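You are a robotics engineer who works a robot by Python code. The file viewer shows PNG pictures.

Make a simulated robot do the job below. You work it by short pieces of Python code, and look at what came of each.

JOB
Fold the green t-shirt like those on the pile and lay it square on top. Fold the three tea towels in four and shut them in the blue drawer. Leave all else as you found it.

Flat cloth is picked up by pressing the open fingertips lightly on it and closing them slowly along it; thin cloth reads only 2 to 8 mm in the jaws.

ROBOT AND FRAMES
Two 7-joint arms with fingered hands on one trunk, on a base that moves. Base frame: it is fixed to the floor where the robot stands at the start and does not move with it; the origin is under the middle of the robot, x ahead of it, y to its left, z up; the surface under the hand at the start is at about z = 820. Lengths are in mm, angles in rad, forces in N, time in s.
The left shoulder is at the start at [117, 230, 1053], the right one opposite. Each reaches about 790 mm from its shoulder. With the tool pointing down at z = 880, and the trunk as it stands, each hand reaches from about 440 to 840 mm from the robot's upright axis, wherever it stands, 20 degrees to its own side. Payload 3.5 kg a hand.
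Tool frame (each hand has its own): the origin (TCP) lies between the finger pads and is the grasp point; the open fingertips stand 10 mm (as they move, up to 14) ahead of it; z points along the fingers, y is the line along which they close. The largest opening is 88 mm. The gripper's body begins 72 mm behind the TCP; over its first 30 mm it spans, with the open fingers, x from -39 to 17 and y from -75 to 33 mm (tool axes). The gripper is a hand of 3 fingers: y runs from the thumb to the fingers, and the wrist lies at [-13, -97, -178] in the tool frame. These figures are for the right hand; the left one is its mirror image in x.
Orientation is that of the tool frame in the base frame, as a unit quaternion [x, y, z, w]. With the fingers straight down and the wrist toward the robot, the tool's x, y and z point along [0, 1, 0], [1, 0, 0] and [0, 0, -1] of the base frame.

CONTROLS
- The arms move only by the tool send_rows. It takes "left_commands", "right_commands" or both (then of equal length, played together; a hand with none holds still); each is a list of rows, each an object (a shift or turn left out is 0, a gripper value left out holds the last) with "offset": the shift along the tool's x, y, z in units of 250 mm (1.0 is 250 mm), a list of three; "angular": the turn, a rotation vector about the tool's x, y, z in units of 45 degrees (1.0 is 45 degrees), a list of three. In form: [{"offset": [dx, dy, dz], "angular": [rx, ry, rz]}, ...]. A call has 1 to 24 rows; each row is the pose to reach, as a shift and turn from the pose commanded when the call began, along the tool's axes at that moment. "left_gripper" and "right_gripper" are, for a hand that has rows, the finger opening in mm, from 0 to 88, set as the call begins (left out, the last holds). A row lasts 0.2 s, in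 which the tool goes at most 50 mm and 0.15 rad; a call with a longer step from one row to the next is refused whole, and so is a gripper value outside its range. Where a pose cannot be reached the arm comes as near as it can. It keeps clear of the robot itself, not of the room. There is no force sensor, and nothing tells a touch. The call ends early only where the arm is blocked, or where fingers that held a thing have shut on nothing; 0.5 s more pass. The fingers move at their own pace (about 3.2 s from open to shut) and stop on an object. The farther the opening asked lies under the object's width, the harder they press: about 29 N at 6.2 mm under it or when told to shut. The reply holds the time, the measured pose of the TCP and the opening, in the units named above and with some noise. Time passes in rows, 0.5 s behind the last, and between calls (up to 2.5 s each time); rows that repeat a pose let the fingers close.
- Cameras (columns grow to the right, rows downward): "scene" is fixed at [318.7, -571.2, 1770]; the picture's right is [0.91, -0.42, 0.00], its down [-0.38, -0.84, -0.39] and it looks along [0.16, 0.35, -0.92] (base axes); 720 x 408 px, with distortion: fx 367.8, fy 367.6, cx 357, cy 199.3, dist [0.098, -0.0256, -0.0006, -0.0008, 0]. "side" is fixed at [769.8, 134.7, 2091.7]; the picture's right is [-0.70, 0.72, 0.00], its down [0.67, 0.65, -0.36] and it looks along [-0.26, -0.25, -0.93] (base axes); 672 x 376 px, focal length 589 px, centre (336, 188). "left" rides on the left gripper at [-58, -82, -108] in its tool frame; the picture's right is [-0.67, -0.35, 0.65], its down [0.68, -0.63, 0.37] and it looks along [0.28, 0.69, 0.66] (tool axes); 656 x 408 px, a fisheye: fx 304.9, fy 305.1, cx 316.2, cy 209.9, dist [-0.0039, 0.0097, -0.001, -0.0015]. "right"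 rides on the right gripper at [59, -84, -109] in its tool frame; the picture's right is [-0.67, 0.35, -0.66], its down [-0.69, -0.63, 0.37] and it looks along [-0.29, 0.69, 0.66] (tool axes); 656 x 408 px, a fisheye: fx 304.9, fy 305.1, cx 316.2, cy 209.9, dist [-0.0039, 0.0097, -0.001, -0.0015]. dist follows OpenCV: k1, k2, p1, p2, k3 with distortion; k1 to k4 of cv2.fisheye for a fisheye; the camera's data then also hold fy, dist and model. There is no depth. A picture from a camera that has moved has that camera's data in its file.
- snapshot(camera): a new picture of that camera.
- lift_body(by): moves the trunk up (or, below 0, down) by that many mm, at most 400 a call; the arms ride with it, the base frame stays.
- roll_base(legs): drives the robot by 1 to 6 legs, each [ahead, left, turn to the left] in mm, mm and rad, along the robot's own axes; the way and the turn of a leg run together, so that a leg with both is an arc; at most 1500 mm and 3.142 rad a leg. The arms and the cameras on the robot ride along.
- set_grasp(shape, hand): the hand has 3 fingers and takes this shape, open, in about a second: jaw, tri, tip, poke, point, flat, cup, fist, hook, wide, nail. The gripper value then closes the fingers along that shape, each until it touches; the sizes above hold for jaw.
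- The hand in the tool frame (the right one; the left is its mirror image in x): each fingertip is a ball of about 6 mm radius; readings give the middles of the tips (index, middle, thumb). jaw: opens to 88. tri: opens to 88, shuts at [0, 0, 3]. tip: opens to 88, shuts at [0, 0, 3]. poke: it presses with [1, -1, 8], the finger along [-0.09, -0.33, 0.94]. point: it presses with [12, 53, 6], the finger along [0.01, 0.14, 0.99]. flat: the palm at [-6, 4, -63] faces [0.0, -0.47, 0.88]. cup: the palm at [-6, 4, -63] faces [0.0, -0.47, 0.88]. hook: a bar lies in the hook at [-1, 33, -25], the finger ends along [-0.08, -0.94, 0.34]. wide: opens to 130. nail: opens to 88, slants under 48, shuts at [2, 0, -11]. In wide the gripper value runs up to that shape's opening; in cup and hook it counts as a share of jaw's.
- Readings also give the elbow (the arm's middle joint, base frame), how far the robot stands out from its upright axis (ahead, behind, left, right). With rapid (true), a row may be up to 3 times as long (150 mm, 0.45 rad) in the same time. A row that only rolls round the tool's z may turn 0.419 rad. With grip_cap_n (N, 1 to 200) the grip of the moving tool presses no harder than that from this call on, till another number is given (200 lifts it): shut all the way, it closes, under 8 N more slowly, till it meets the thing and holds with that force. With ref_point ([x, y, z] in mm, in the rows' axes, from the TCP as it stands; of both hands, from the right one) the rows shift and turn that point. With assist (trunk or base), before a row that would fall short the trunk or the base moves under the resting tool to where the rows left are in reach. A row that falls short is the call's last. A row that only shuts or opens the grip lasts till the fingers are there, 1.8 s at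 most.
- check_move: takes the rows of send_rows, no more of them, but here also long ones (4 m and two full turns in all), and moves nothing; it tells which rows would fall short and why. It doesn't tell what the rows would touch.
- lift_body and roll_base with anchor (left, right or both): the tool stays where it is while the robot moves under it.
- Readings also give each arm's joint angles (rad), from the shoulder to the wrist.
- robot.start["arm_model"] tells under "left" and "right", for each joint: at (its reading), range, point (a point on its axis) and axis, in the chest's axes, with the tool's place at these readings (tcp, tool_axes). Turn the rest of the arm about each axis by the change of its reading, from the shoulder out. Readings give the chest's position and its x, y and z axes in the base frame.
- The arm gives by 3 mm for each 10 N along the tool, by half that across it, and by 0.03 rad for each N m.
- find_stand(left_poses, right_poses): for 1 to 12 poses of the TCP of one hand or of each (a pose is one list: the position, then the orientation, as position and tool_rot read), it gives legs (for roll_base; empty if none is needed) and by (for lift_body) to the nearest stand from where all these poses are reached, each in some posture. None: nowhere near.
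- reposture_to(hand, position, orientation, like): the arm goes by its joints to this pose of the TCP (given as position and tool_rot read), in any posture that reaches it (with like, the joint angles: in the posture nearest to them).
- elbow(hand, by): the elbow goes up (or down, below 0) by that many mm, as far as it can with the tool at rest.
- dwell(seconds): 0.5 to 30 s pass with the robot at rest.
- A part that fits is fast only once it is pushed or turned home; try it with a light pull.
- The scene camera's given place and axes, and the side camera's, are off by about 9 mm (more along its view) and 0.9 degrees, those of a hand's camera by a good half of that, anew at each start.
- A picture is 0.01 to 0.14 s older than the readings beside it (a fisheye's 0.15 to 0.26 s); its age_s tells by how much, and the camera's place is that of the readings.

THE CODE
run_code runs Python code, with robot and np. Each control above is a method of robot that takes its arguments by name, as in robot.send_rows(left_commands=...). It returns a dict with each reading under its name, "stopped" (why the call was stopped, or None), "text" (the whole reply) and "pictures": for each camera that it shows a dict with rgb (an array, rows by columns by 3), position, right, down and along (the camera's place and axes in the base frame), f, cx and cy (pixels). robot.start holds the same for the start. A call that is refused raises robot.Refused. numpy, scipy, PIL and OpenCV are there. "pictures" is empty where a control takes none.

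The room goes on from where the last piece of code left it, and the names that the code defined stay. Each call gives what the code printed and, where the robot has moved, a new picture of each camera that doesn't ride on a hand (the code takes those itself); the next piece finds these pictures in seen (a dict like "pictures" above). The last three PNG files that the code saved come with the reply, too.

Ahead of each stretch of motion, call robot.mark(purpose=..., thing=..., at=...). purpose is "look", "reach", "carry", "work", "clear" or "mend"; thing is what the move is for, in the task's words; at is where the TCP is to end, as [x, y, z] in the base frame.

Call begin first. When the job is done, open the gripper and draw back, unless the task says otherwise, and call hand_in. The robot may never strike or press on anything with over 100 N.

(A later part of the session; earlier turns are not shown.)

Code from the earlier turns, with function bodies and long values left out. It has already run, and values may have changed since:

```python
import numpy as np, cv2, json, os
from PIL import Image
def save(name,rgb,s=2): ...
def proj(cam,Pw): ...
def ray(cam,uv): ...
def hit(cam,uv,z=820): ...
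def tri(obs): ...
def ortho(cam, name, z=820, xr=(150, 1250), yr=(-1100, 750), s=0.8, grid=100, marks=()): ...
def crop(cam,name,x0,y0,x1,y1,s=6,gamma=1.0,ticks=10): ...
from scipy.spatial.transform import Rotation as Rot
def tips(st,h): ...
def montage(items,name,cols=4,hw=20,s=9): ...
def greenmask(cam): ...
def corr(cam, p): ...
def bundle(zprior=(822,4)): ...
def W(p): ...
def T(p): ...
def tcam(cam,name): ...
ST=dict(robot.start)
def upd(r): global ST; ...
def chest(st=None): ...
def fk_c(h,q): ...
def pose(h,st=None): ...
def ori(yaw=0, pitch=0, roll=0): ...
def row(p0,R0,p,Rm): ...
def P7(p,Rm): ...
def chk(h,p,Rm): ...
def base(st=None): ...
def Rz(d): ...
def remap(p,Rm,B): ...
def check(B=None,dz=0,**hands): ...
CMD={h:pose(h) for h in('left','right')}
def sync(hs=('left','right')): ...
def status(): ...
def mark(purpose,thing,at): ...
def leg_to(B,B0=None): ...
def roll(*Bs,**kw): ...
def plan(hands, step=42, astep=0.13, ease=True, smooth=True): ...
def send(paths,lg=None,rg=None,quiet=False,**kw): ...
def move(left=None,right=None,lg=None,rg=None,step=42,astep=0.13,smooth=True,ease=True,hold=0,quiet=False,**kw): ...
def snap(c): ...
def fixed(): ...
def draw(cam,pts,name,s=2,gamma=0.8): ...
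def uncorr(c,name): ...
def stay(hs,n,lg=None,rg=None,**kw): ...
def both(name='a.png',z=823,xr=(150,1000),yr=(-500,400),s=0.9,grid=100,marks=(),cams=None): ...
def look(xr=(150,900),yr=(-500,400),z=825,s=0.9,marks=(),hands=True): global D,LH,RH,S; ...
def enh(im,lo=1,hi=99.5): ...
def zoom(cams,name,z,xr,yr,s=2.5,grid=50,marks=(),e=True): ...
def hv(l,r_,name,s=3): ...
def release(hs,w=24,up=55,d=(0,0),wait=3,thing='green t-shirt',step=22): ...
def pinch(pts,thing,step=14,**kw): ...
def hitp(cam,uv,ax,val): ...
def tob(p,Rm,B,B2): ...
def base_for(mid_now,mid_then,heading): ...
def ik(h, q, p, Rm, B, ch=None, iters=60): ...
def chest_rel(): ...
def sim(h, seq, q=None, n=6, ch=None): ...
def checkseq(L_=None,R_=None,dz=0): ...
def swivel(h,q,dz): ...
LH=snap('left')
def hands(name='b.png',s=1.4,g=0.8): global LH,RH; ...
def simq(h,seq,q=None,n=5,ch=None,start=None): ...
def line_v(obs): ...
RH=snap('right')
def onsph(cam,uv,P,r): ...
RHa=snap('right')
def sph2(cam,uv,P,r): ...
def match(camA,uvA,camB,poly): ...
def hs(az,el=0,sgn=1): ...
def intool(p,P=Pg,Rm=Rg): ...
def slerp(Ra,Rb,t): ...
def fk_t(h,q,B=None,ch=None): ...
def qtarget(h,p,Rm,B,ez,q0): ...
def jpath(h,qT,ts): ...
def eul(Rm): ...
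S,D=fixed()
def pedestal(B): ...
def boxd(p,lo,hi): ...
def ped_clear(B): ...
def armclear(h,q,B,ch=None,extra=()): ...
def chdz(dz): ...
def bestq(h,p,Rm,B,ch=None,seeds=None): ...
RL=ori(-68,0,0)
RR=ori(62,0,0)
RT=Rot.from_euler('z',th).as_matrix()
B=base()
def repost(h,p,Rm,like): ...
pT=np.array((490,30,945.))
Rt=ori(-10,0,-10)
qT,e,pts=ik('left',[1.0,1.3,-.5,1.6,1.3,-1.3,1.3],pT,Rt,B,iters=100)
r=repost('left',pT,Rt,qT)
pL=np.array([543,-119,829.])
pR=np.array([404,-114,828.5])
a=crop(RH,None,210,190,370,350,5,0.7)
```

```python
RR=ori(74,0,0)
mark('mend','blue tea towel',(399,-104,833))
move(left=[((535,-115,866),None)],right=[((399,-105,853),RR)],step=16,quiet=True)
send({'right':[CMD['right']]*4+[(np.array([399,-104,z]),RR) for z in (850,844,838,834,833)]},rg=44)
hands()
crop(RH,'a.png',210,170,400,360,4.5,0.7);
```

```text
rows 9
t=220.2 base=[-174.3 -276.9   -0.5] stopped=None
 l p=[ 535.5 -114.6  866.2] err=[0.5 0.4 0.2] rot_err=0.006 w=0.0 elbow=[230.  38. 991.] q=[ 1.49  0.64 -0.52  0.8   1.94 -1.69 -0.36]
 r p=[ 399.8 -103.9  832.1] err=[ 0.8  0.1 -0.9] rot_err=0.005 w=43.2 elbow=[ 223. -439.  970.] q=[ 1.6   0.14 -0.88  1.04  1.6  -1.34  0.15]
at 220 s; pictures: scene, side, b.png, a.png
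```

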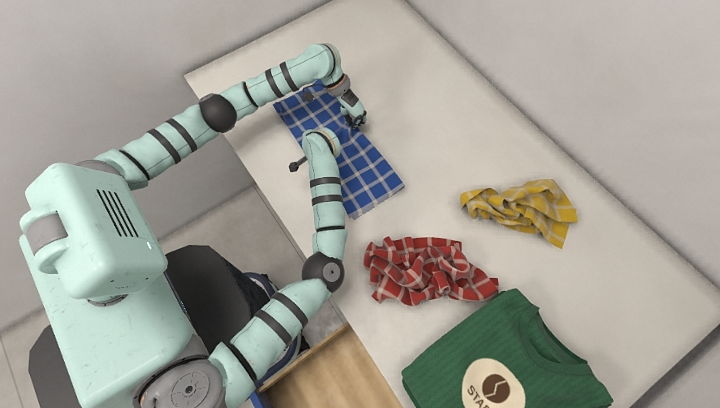

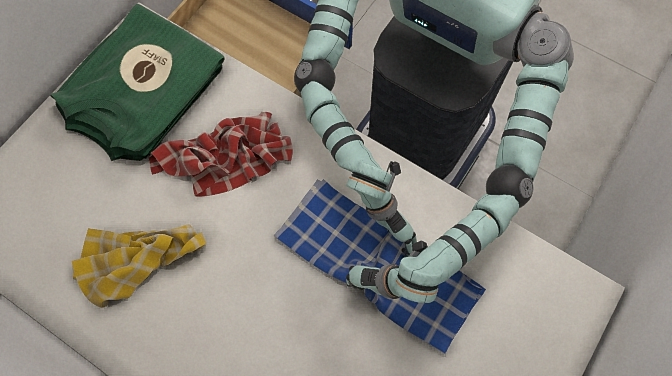

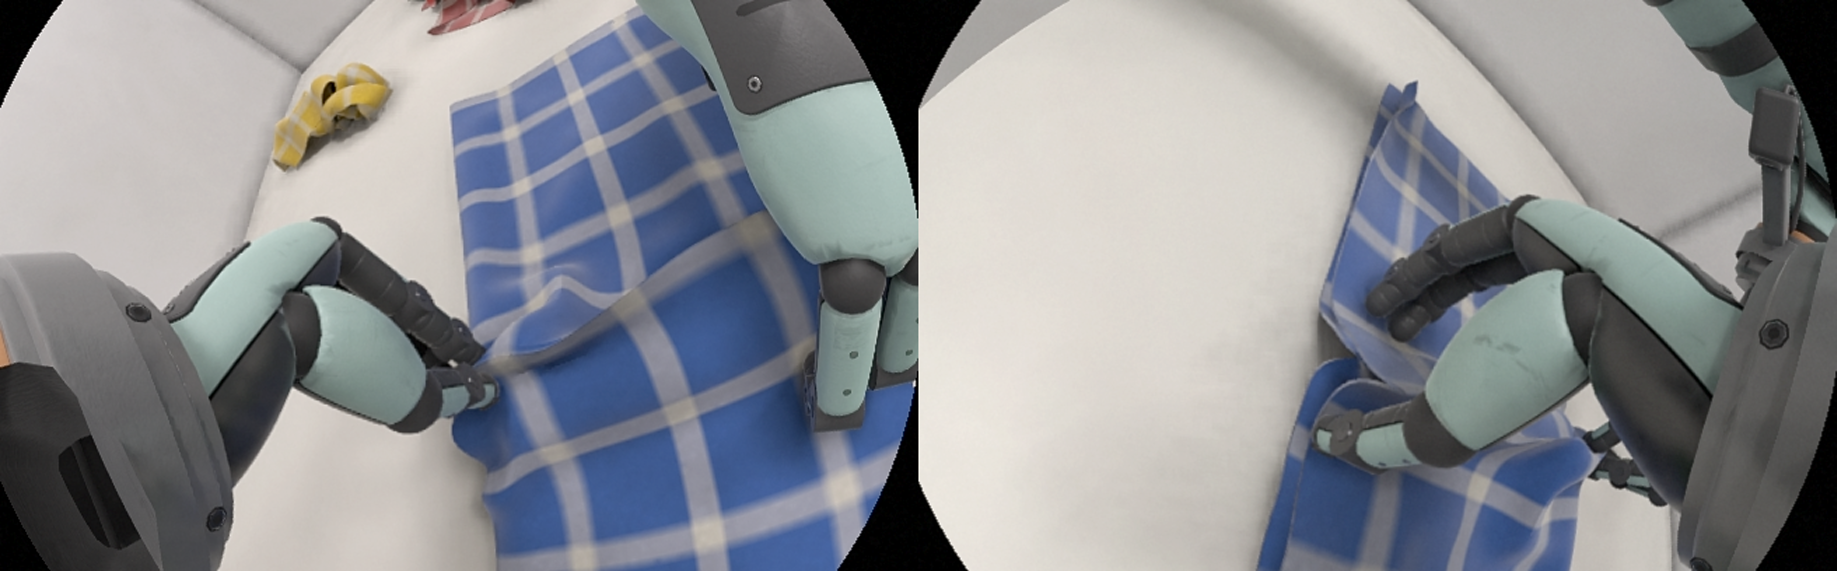

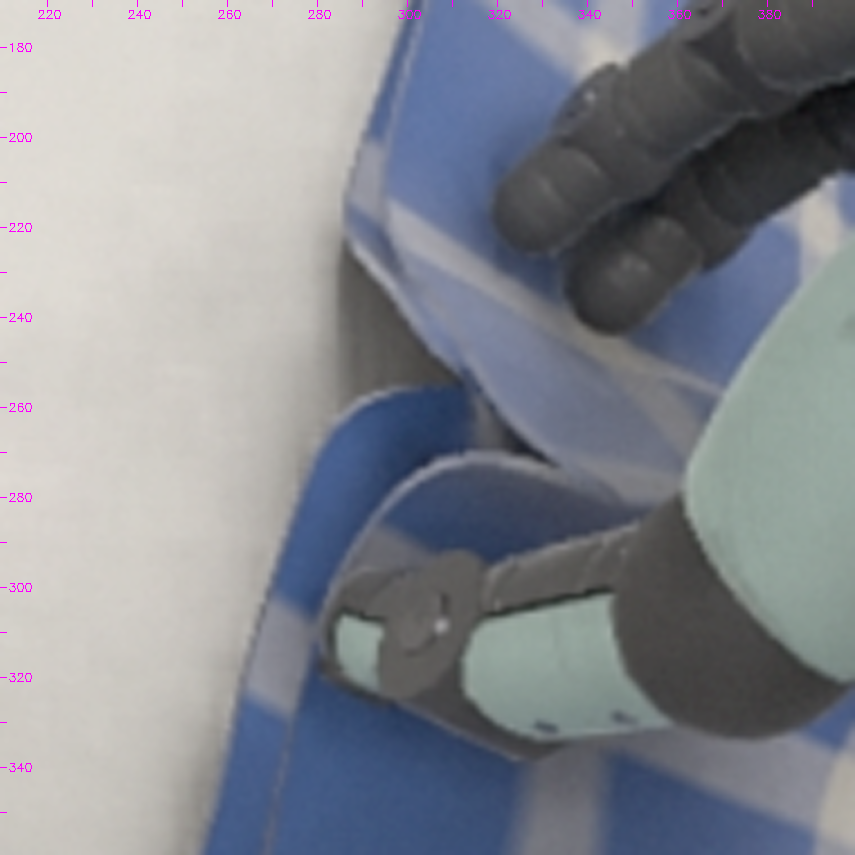

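```python
send({'right':[(np.array([401,-104,831.5]),RR)]*9},rg=0)
mark('work','blue tea towel',(392,-108,895))
move(left=[((525,-114,905),None)],right=[((391,-108,892),None)],step=18)
look((250,750),(-450,250),z=827,s=1.1)
```

```text
rows 9
t=222.5 base=[-174.3 -276.9   -0.5] stopped=None
 l p=[ 535.2 -114.4  866.1] err=[0.2 0.6 0.1] rot_err=0.006 w=0.0 elbow=[230.  38. 991.] q=[ 1.49  0.64 -0.52  0.8   1.94 -1.69 -0.36]
 r p=[ 401.9 -103.3  832.5] err=[0.9 0.7 1. ] rot_err=0.005 w=0.0 elbow=[ 223. -437.  971.] q=[ 1.6   0.14 -0.87  1.02  1.6  -1.34  0.13]
rows 5
t=224.1 base=[-174.3 -276.9   -0.5] stopped=None
 l p=[ 525.  -113.8  905.1] err=[-0.   0.2  0.1] rot_err=0.006 w=0.0 elbow=[ 228.   50. 1004.] q=[ 1.52  0.69 -0.52  0.9   2.   -1.76 -0.24]
 r p=[ 391.7 -107.9  891.5] err=[ 0.7  0.1 -0.5] rot_err=0.005 w=0.0 elbow=[ 231. -446.  999.] q=[ 1.68  0.19 -0.84  1.12  1.68 -1.46  0.27]
at 224 s; pictures: scene, side, a.png, b.png
```

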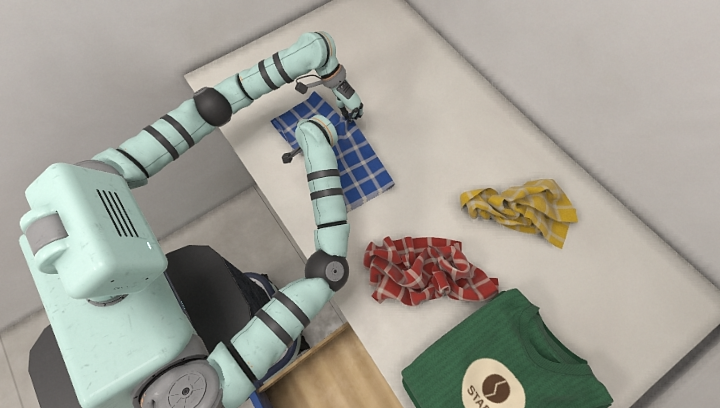

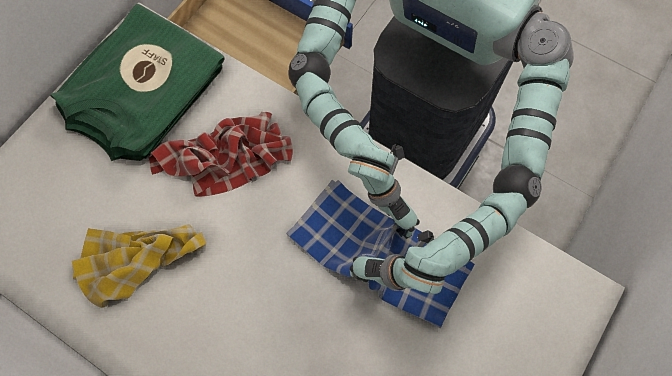

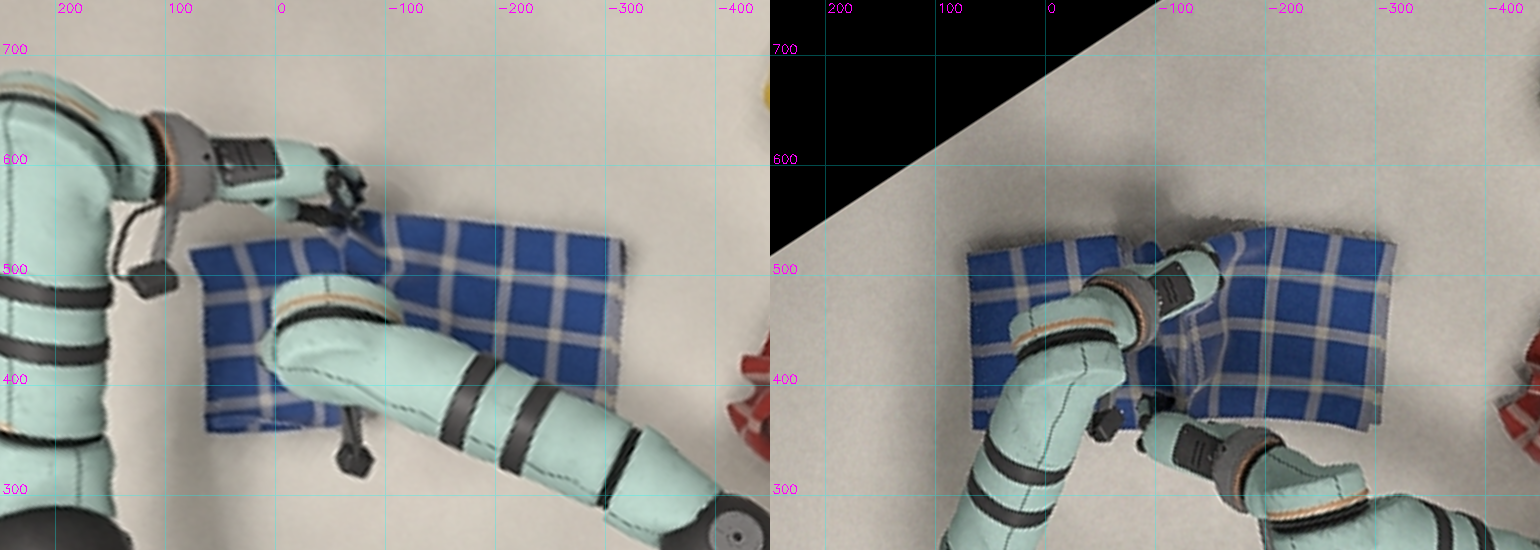

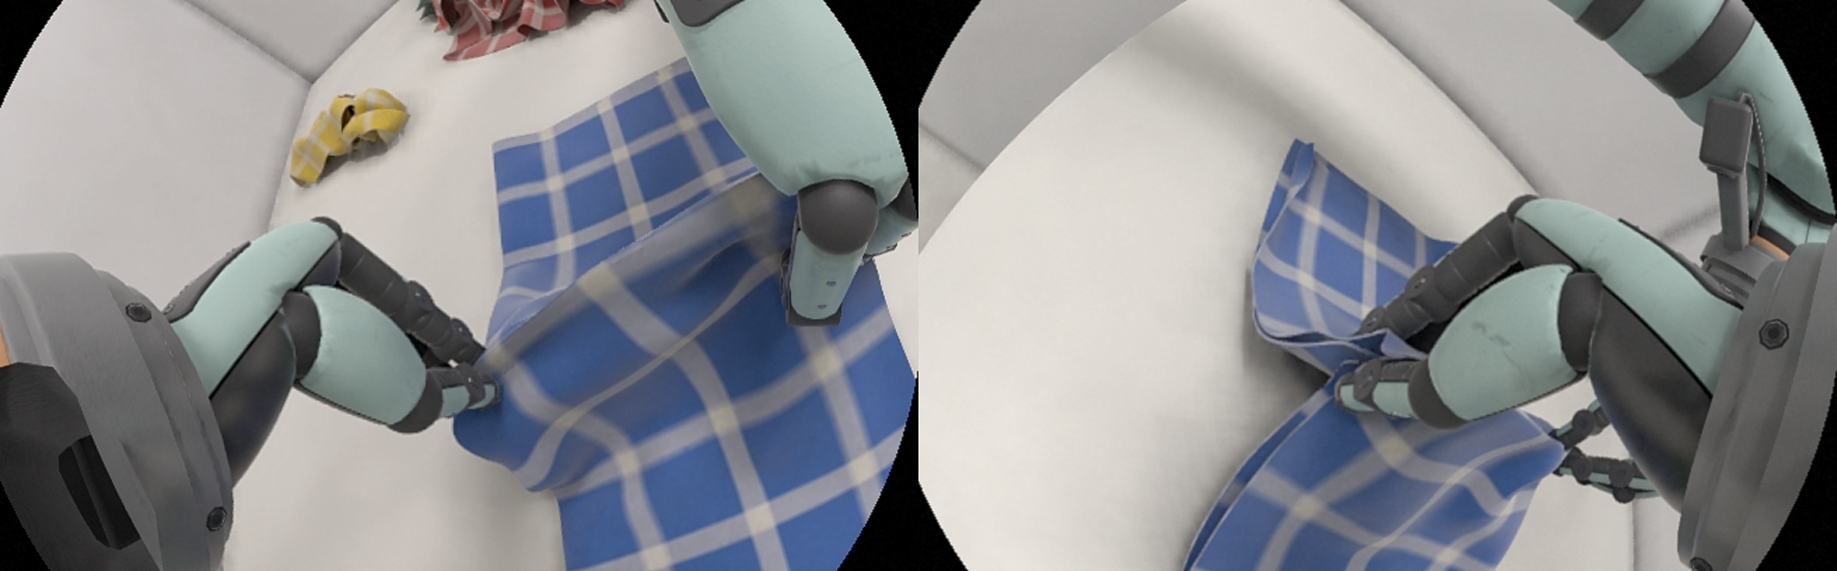

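```python
B=base();B2=(-240,-315,-45)
RLd=ori(-72,0,0);RRd=ori(68,0,0)
Ld=(np.array([166,-575,1105.]),RLd);Rd=(np.array([29,-575,1080.]),RRd)
Lh=tob(*Ld,B2,B);Rh=tob(*Rd,B2,B);print(Lh[0],Rh[0])
Lp=[((495,-118,1000),ori(-68,0,0)),((440,-128,1090),ori(-60,0,0)),Lh]
Rp=[((358,-116,975),ori(74,0,0)),((304,-146,1065),ori(81,0,0)),Rh]
sL=[(B,p,R) for p,R in Lp]+[(B2,*Ld),(B2,(166,-575,960),RLd),(B2,(166,-840,730),RLd)]
sR=[(B,p,R) for p,R in Rp]+[(B2,*Rd),(B2,(29,-575,935),RRd),(B2,(29,-815,728),RRd)]
sim('left',sL,n=8);sim('right',sR,n=8)
print(checkseq(sL,sR))
for t in np.linspace(0,1,6):
    Bt=np.array(B)*(1-t)+np.array(B2)*t;print(round(ped_clear(Bt)),end=' ')
```

```text
[ 297.51030155 -177.7952706  1105.        ] [ 199.78092411 -273.80552413 1080.        ]
l [ 495 -118 1000] e=0 elbow [ 229.   65. 1048.] v 53..65 zmin 1009 wrist [ 469.  -19. 1181.] [ 1.64  0.78 -0.54  1.01  2.17 -1.94  0.  ]
l [ 440 -128 1090] e=0 elbow [ 213.   93. 1093.] v 70..93 zmin 1052 wrist [ 401.  -33. 1270.] [ 1.76  0.93 -0.59  1.27  2.29 -2.    0.41]
l [ 298. -178. 1105.] e=0 elbow [ 168.  134. 1158.] v 105..136 zmin 1094 wrist [ 214. -119. 1286.] [ 1.99  1.18 -0.84  2.01  2.26 -1.93  1.52]
l [ 166. -575. 1105.] e=0 elbow [ 292. -261. 1158.] v -261..-261 zmin 1158 wrist [ 147. -474. 1286.] [ 1.99  1.18 -0.84  2.01  2.26 -1.93  1.52]
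l [ 166 -575  960] e=0 elbow [ 312. -249. 1073.] v -259..-249 zmin 1073 wrist [ 147. -474. 1141.] [ 1.61  1.17 -0.86  2.29  1.82 -1.73  1.55]
l [ 166 -840  730] e=0 elbow [ 181. -455.  938.] v -455..-279 zmin 938 wrist [ 147. -739.  911.] [ 1.49  0.23 -1.09  0.98  1.09 -1.14  0.96]
r [ 358 -116  975] e=0 elbow [ 241. -461. 1044.] v -461..-450 zmin 1003 wrist [ 341. -216. 1156.] [ 1.8   0.29 -0.81  1.28  1.84 -1.61  0.48]
r [ 304 -146 1065] e=0 elbow [ 240. -486. 1097.] v -486..-464 zmin 1050 wrist [ 299. -247. 1246.] [ 1.93  0.42 -0.75  1.43  2.13 -1.77  0.58]
r [ 200. -274. 1080.] e=0 elbow [ 232. -586. 1081.] v -586..-500 zmin 1081 wrist [ 249. -363. 1261.] [ 1.78  0.71 -0.57  1.85  2.69 -1.96  0.37]
r [  29. -575. 1080.] e=0 elbow [-167. -820. 1081.] v -820..-820 zmin 1081 wrist [   2. -673. 1261.] [ 1.78  0.71 -0.57  1.85  2.69 -1.96  0.37]
r [  29 -575  935] e=0 elbow [-189. -820.  959.] v -825..-820 zmin 959 wrist [   2. -673. 1116.] [ 1.39  0.64 -0.61  2.07  2.34 -1.89  0.27]
r [  29 -815  728] e=0 elbow [-259. -800.  867.] v -823..-800 zmin 867 wrist [   2. -913.  909.] [ 0.99  0.63 -0.4   1.32  2.19 -2.12 -0.67]
every row is in reach
75 44 33 37 54 63
at 224 s; pictures: scene, side
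```

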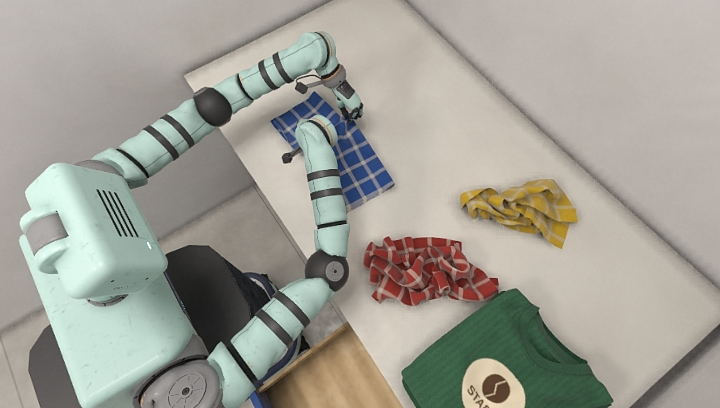

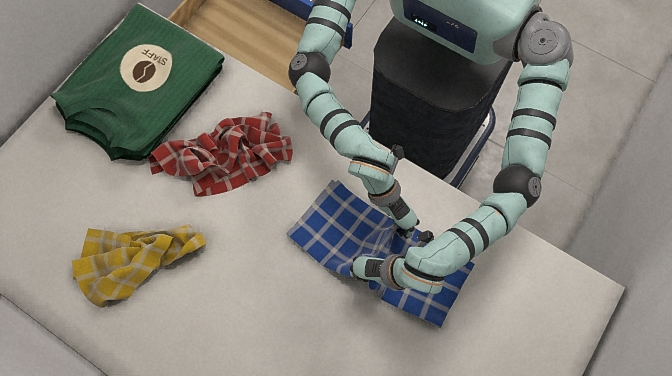

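```python
B2=(-250,-305,-45)
Lh=tob(*Ld,B2,B);Rh=tob(*Rd,B2,B)
Lp[-1]=Lh;Rp[-1]=Rh
mark('work','blue tea towel',Rh[0])
move(left=Lp,right=Rp,step=32)
S,D=fixed();hands()
```

```text
rows 13
t=227.8 base=[-174.3 -276.9   -0.5] stopped=None
 l p=[ 311.1 -178.6 1105.4] err=[-0.6 -0.7  0.4] rot_err=0.003 w=0.0 elbow=[ 169.  127. 1158.] q=[ 1.99  1.16 -0.85  1.96  2.23 -1.92  1.48]
 r p=[ 214.7 -274.8 1079.1] err=[ 0.8 -0.9 -0.9] rot_err=0.003 w=0.0 elbow=[ 231. -585. 1083.] q=[ 1.79  0.7  -0.6   1.81  2.68 -1.96  0.33]
at 229 s; pictures: scene, side, b.png
```

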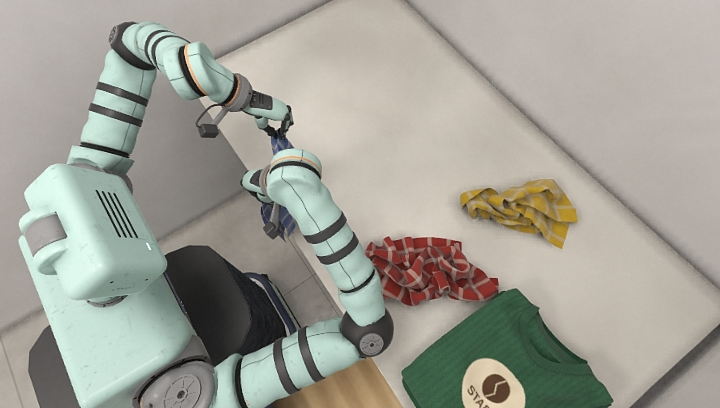

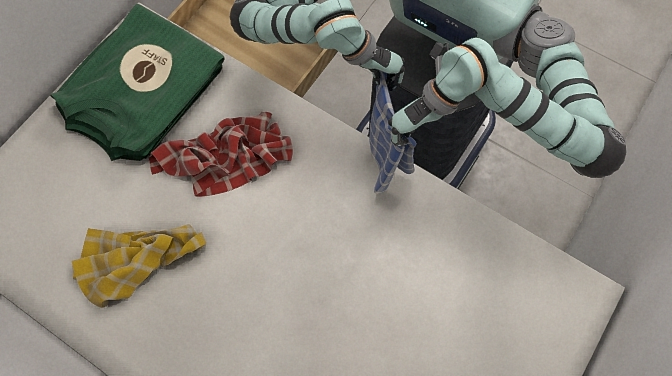

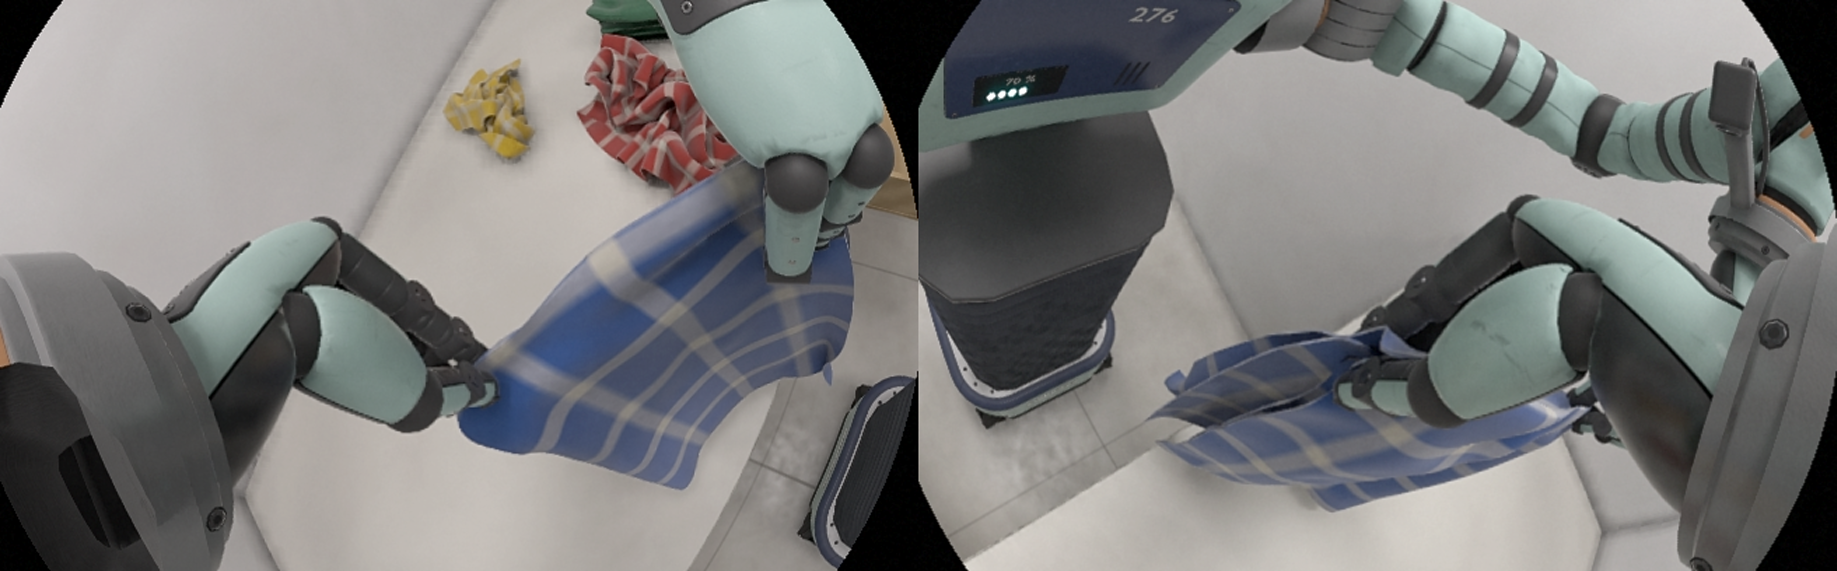

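```python
mark('carry','blue tea towel',Rd[0])
roll(B2)
S,D=fixed();hands()
```

```text
t=231.8 base=[-245.8 -305.4  -43.6] stopped=None
 l p=[ 169.6 -565.3 1105.4] err=[0. 0. 0.] rot_err=0.000 w=0.0 elbow=[ 276. -245. 1158.] q=[ 1.99  1.16 -0.85  1.96  2.22 -1.92  1.48]
 r p=[  33.3 -569.  1079.3] err=[0. 0. 0.] rot_err=0.000 w=0.0 elbow=[-167. -806. 1083.] q=[ 1.79  0.7  -0.6   1.81  2.68 -1.96  0.33]
at 233 s; pictures: scene, side, b.png
```

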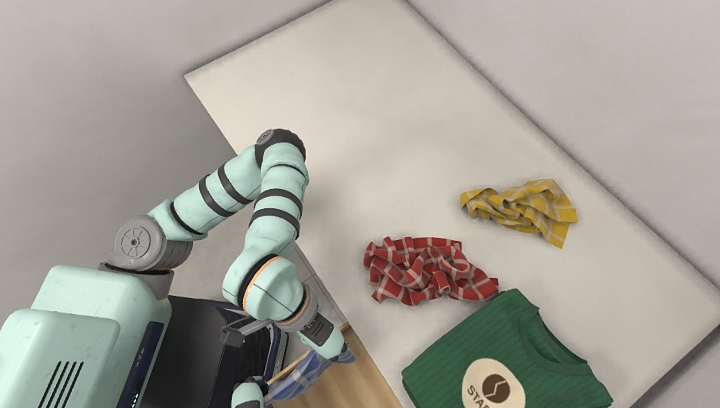

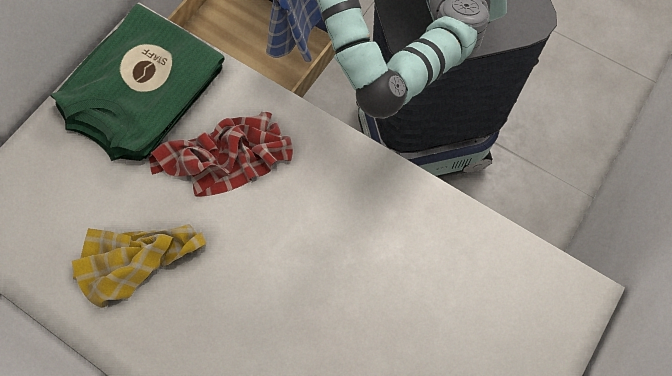

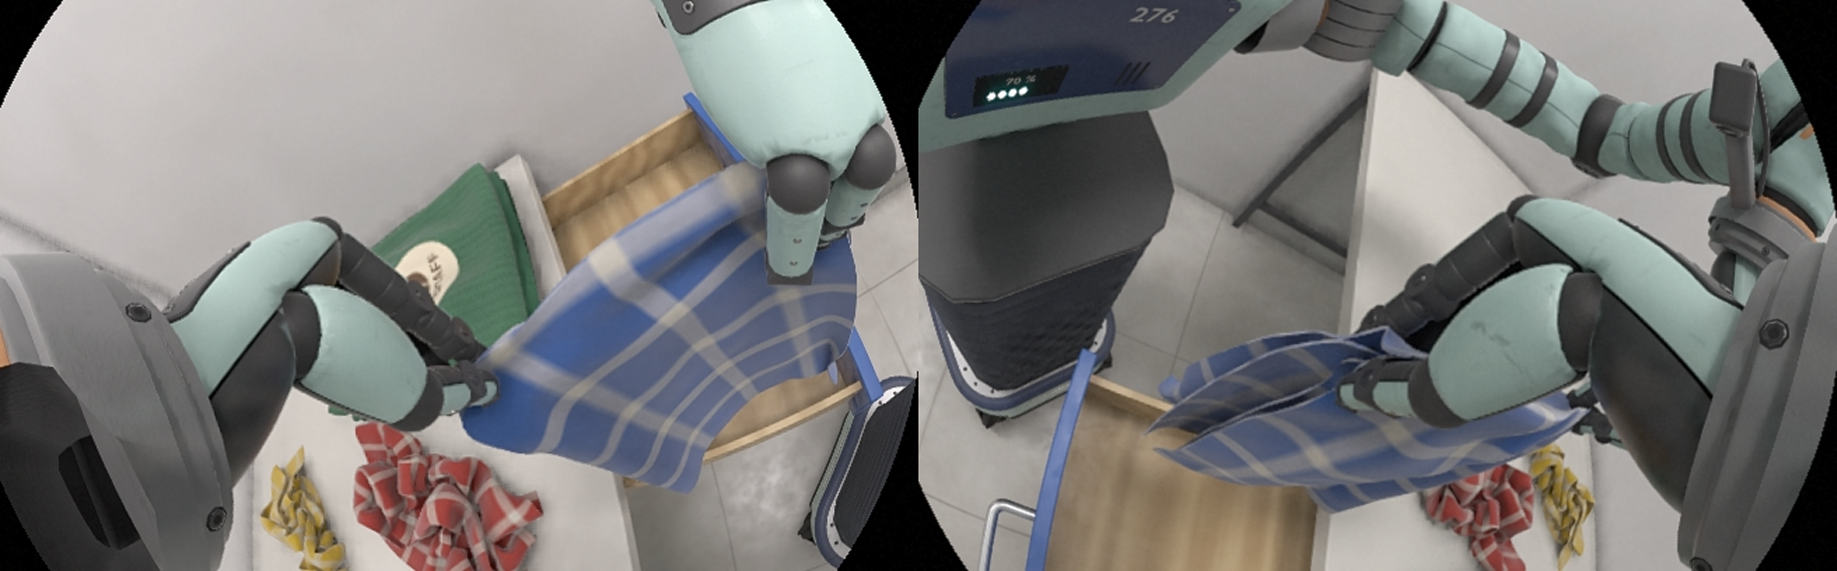

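```python
hands();S,D=fixed()
f=lambda x,y:(x/1.4,y/1.4);g=lambda x,y:(x/1.4-656,y/1.4)
print('front inner top',[hit(RH,g(*p),788).round(0) for p in [(1093,352),(1075,420),(1046,560)]])
print('left wall top',[hit(RH,g(*p),780).round(0) for p in [(1095,383),(1150,405)]],[hit(LH,f(*p),780).round(0) for p in [(710,455),(850,388)]])
print('right wall top',[hit(LH,f(*p),780).round(0) for p in [(548,201),(690,115)]])
print('counter edge',[hit(LH,f(*p),820).round(0) for p in [(630,560),(622,490),(555,280),(522,160)]],[hit(RH,g(*p),820).round(0) for p in [(1328,560),(1360,290)]])
print('corners',[hit(LH,f(*p),865).round(0) for p in [(690,492),(740,402),(830,372)]],[hit(RH,g(*p),865).round(0) for p in [(1165,388),(1147,432),(1155,450),(1328,512)]])
a=crop(LH,None,420,180,640,370,3.5,0.7);b=crop(RH,None,140,200,360,390,3.5,0.7)
Image.fromarray(np.hstack([a,b])).save('a.png')
crop(D,'c.png',250,0,350,80,9,0.7);
```

```text
front inner top [array([ -42., -511.,  788.]), array([ -39., -576.,  788.]), array([ -37., -701.,  788.])]
left wall top [array([ -31., -536.,  780.]), array([  26., -537.,  780.])] [array([ 129., -538.,  780.]), array([ -24., -539.,  780.])]
right wall top [array([ 212., -933.,  780.]), array([ -30., -933.,  780.])]
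counter edge [array([ 219., -462.,  820.]), array([ 214., -530.,  820.]), array([ 226., -779.,  820.]), array([ 215., -995.,  820.])] [array([ 221., -652.,  820.]), array([ 229., -326.,  820.])]
corners [array([ 144., -508.,  865.]), array([  85., -561.,  865.]), array([   7., -551.,  865.])] [array([  17., -539.,  865.]), array([  12., -576.,  865.]), array([  21., -587.,  865.]), array([ 182., -605.,  865.])]
at 235 s; pictures: b.png, a.png, c.png
```

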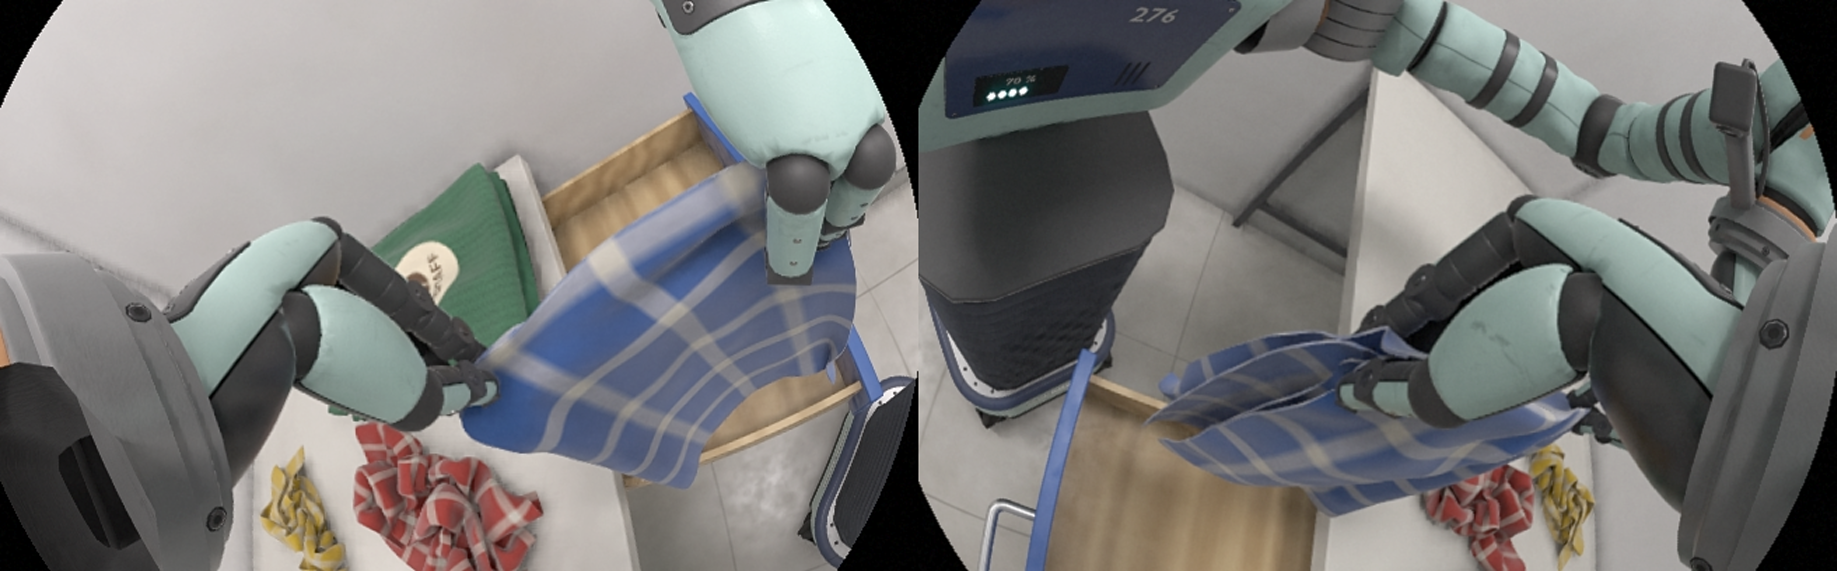

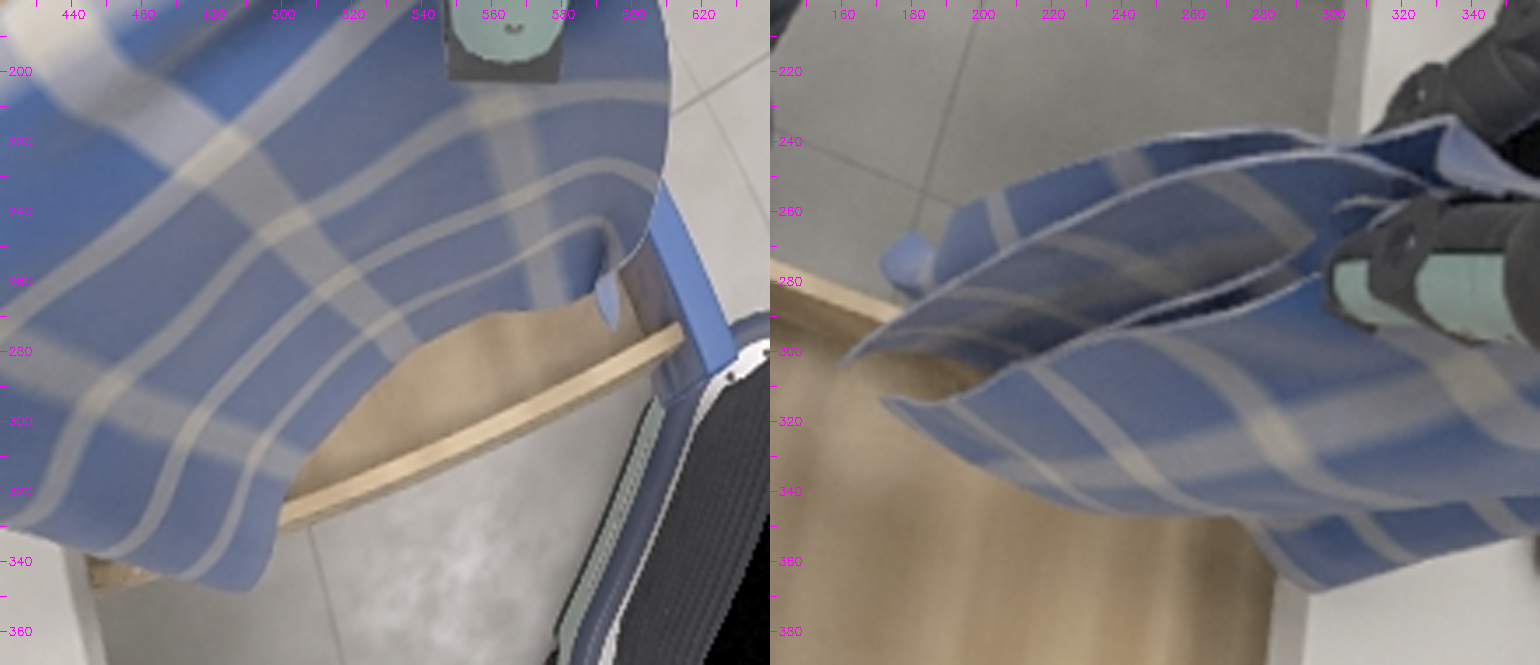

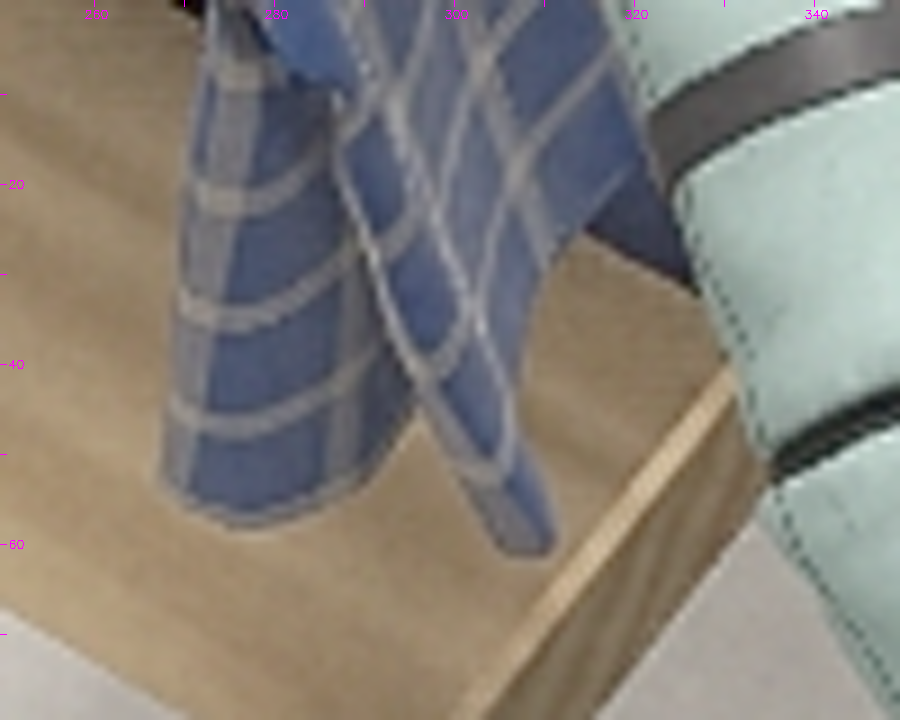

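```python
print(tri([(D,(309,60)),(LH,(491,348))]))
print(tri([(D,(268,53)),(RH,(297,368))]),tri([(D,(277,58)),(RH,(297,368))]))
for z in (865,):
    print([hit(D,uv,z).round(0) for uv in [(296,47),(290,53),(283,56.5),(277,58),(271,56),(268,52)]])
    print([hit(D,uv,z).round(0) for uv in [(309,60),(307,45),(310,30),(314,25),(320,17)]])
    print([hit(RH,uv,z).round(0) for uv in [(172,313),(200,330),(235,346),(275,347),(285,360),(297,368)]])
    print([hit(LH,uv,z).round(0) for uv in [(491,348),(499,325),(520,295),(555,270),(590,263)]])
```

```text
(array([ 145.5368937 , -513.46147307,  863.59128591]), [0.8177352976365537, 0.8177352976365247])
(array([ 186.25963717, -607.32219341,  868.26116015]), [0.13488715613589614, 0.1348871561358801]) (array([ 185.44245438, -596.29264121,  860.58189156]), [12.109703650919865, 12.10970365091977])
[array([ 133., -561.,  865.]), array([ 155., -564.,  865.]), array([ 173., -572.,  865.]), array([ 184., -582.,  865.]), array([ 188., -598.,  865.]), array([ 182., -610.,  865.])]
[array([ 147., -514.,  865.]), array([ 114., -542.,  865.]), array([  74., -560.,  865.]), array([  56., -560.,  865.]), array([  28., -561.,  865.])]
[array([  22., -578.,  865.]), array([  56., -586.,  865.]), array([ 100., -594.,  865.]), array([ 153., -585.,  865.]), array([ 169., -599.,  865.]), array([ 189., -607.,  865.])]
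[array([ 145., -513.,  865.]), array([ 129., -534.,  865.]), array([  97., -557.,  865.]), array([  49., -566.,  865.]), array([   9., -555.,  865.])]
at 235 s; pictures: none, as the robot has not moved
```

```python
a=crop(LH,None,380,60,540,200,4.5,0.7);b=crop(RH,None,70,240,230,380,4.5,0.7)
Image.fromarray(np.hstack([a,b])).save('a.png')
a=crop(RHa,None,60,150,220,270,4.5,0.6);b=crop(RHa,None,260,288,420,408,4.5,0.6)
Image.fromarray(np.hstack([a,b])).save('c.png')
```

```text
at 235 s; pictures: a.png, c.png
```

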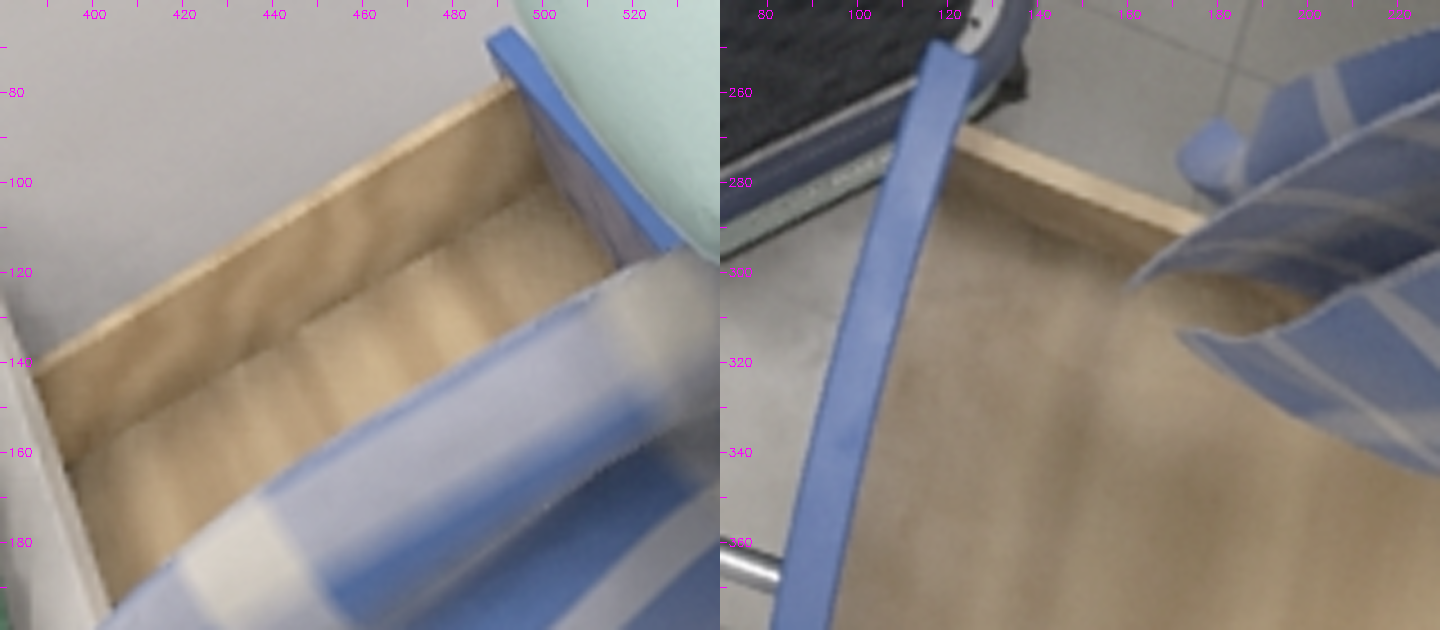

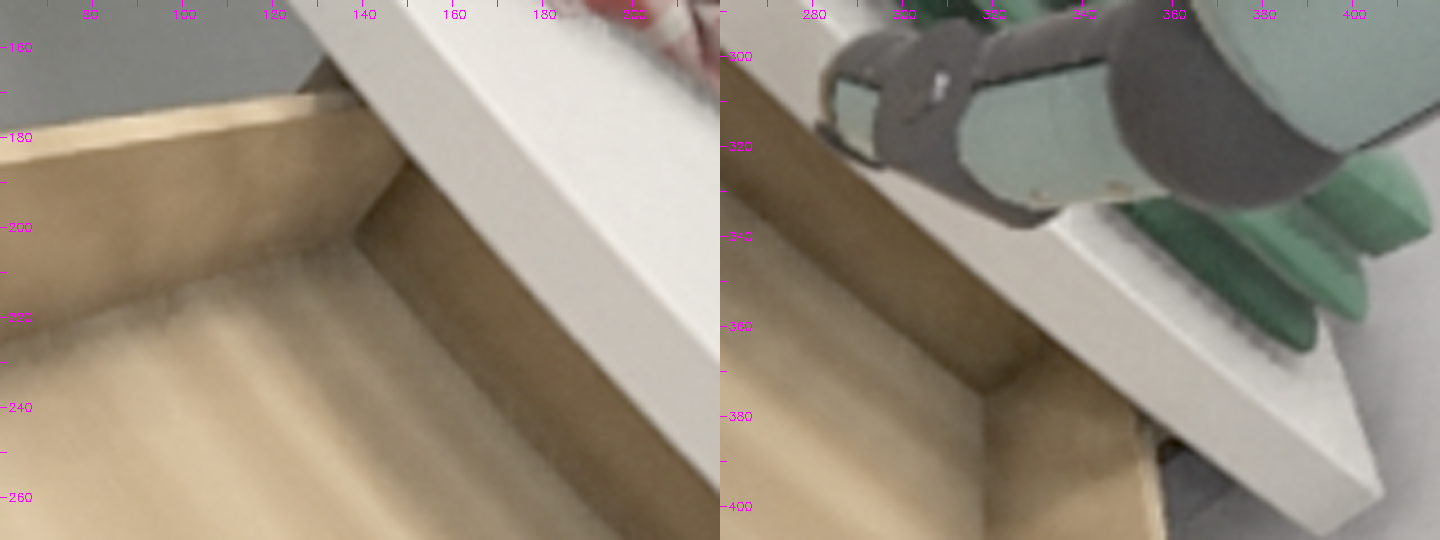

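```python
for z in (705,712,719,726):
    print(z,'R wall/floor',[round(hit(LH,uv,z)[1]) for uv in [(395,164),(446,132),(501,100)]],[round(hit(RHa,uv,z)[1]) for uv in [(318,375),(319,405)]],'L wall/floor',[round(hit(RHa,uv,z)[1]) for uv in [(139,201),(62,226)]],[round(hit(RH,uv,z)[1]) for uv in [(120,284),(155,297)]],'front',[round(hit(LH,uv,z)[0]) for uv in [(501,100),(516,120)]])
for z in (772,780,788):
    print(z,'R top inner',[round(hit(LH,uv,z)[1]) for uv in [(388,145),(440,112),(493,80)]],[round(hit(RHa,uv,z)[1]) for uv in [(351.5,380),(353.5,405)]],'L top inner',[round(hit(RHa,uv,z)[1]) for uv in [(138,173),(62,186)]],[round(hit(RH,uv,z)[1]) for uv in [(122,273),(168,293)]])
B=base()
RLd=ori(-72,0,14);RRd=ori(66,0,0)
Lp=[((169,-610,1030),RLd),((170,-600,962),RLd),((170,-690,868),RLd),((170,-770,785),RLd),((170,-832,738),RLd)]
Rp=[((33,-608,1005),RRd),((33,-597,937),RRd),((33,-684,845),RRd),((33,-757,770),ori(62,0,0)),((33,-810,736),ori(60,0,0))]
sim('left',[(B,p,R) for p,R in Lp]);sim('right',[(B,p,R) for p,R in Rp])
print(check(left=Lp,right=Rp))
```

```text
705 R wall/floor [-945, -950, -949] [-946, -949] L wall/floor [-533, -535] [-537, -537] front [-38, -37]
712 R wall/floor [-939, -944, -943] [-939, -941] L wall/floor [-538, -539] [-539, -538] front [-36, -35]
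719 R wall/floor [-933, -938, -937] [-931, -933] L wall/floor [-542, -543] [-540, -540] front [-34, -34]
726 R wall/floor [-927, -932, -931] [-924, -926] L wall/floor [-546, -548] [-541, -541] front [-33, -32]
772 R top inner [-943, -945, -945] [-947, -943] L top inner [-532, -534] [-535, -539]
780 R top inner [-935, -937, -938] [-935, -932] L top inner [-539, -541] [-537, -540]
788 R top inner [-927, -930, -930] [-923, -920] L top inner [-545, -547] [-539, -542]
l [ 169 -610 1030] e=0 elbow [ 275. -301. 1133.] v -301..-253 zmin 1133 wrist [ 109. -523. 1209.] [ 1.94  0.97 -1.01  2.01  1.94 -1.98  1.53]
l [ 170 -600  962] e=0 elbow [ 286. -292. 1092.] v -299..-292 zmin 1092 wrist [ 109. -513. 1141.] [ 1.78  0.98 -1.04  2.14  1.76 -1.92  1.57]
l [ 170 -690  868] e=0 elbow [ 260. -360. 1018.] v -360..-304 zmin 1018 wrist [ 110. -603. 1047.] [ 1.63  0.68 -1.13  1.82  1.39 -1.78  1.44]
l [ 170 -770  785] e=0 elbow [ 210. -414.  972.] v -414..-369 zmin 972 wrist [ 110. -683.  964.] [ 1.57  0.4  -1.2   1.37  1.13 -1.5   1.23]
l [ 170 -832  738] e=0 elbow [ 144. -463.  961.] v -463..-422 zmin 961 wrist [ 110. -745.  917.] [ 1.6   0.13 -1.23  0.84  1.04 -1.21  0.98]
r [  33 -608 1005] e=0 elbow [-200. -824. 1020.] v -824..-811 zmin 1020 wrist [   2. -705. 1186.] [ 1.55  0.76 -0.57  1.9   2.55 -1.95  0.24]
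r [  33 -597  937] e=0 elbow [-207. -817.  965.] v -824..-817 zmin 965 wrist [   2. -694. 1118.] [ 1.37  0.7  -0.59  1.99  2.37 -1.9   0.19]
r [  33 -684  845] e=0 elbow [-257. -811.  906.] v -818..-811 zmin 906 wrist [   2. -781. 1026.] [ 1.12  0.73 -0.51  1.82  2.29 -1.98 -0.15]
r [  33 -757  770] e=0 elbow [-275. -797.  873.] v -809..-797 zmin 873 wrist [  -4. -851.  951.] [ 0.98  0.69 -0.43  1.58  2.17 -1.99 -0.42]
r [  33 -810  736] e=0 elbow [-269. -793.  870.] v -796..-793 zmin 870 wrist [  -7. -903.  917.] [ 0.99  0.66 -0.38  1.34  2.12 -2.01 -0.61]
every row is in reach
at 235 s; pictures: scene, side
```

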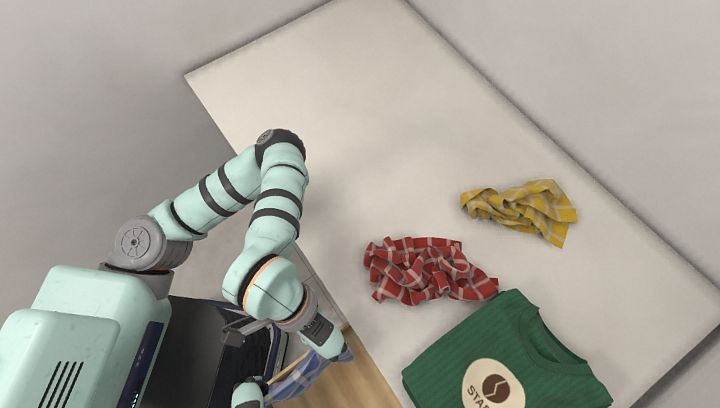

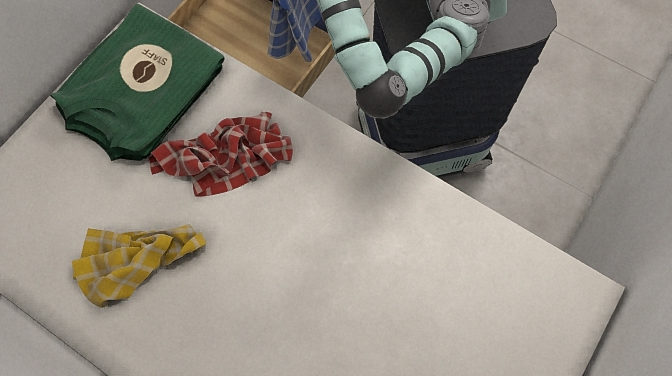

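```python
Lp=[((169,-602,1030),RLd),((170,-612,964),RLd),((170,-702,868),RLd),((170,-782,790),RLd),((170,-843,743),RLd)]
Rp=[((32,-602,1004),RRd),((32,-611,938),RRd),((32,-697,846),RRd),((32,-770,775),ori(62,0,0)),((32,-820,740),ori(60,0,0))]
c=check(left=Lp,right=Rp);print(c)
if 'every row' in c:
    mark('carry','blue tea towel',Rp[-1][0])
    move(left=Lp,right=Rp,step=26)
    look((-100,300),(-1000,-500),z=725,s=1.4)
```

```text
every row is in reach
rows 20
t=240.1 base=[-245.8 -305.3  -43.6] stopped=None
 l p=[ 171.1 -843.   742.6] err=[ 1.1  0.  -0.4] rot_err=0.003 w=0.0 elbow=[ 129. -473.  967.] q=[ 1.63  0.08 -1.21  0.74  1.04 -1.17  0.93]
 r p=[  32.5 -819.8  739.6] err=[ 0.5  0.2 -0.4] rot_err=0.005 w=0.0 elbow=[-269. -798.  876.] q=[ 1.01  0.68 -0.4   1.33  2.14 -1.99 -0.62]
at 240 s; pictures: scene, side, a.png, b.png
```

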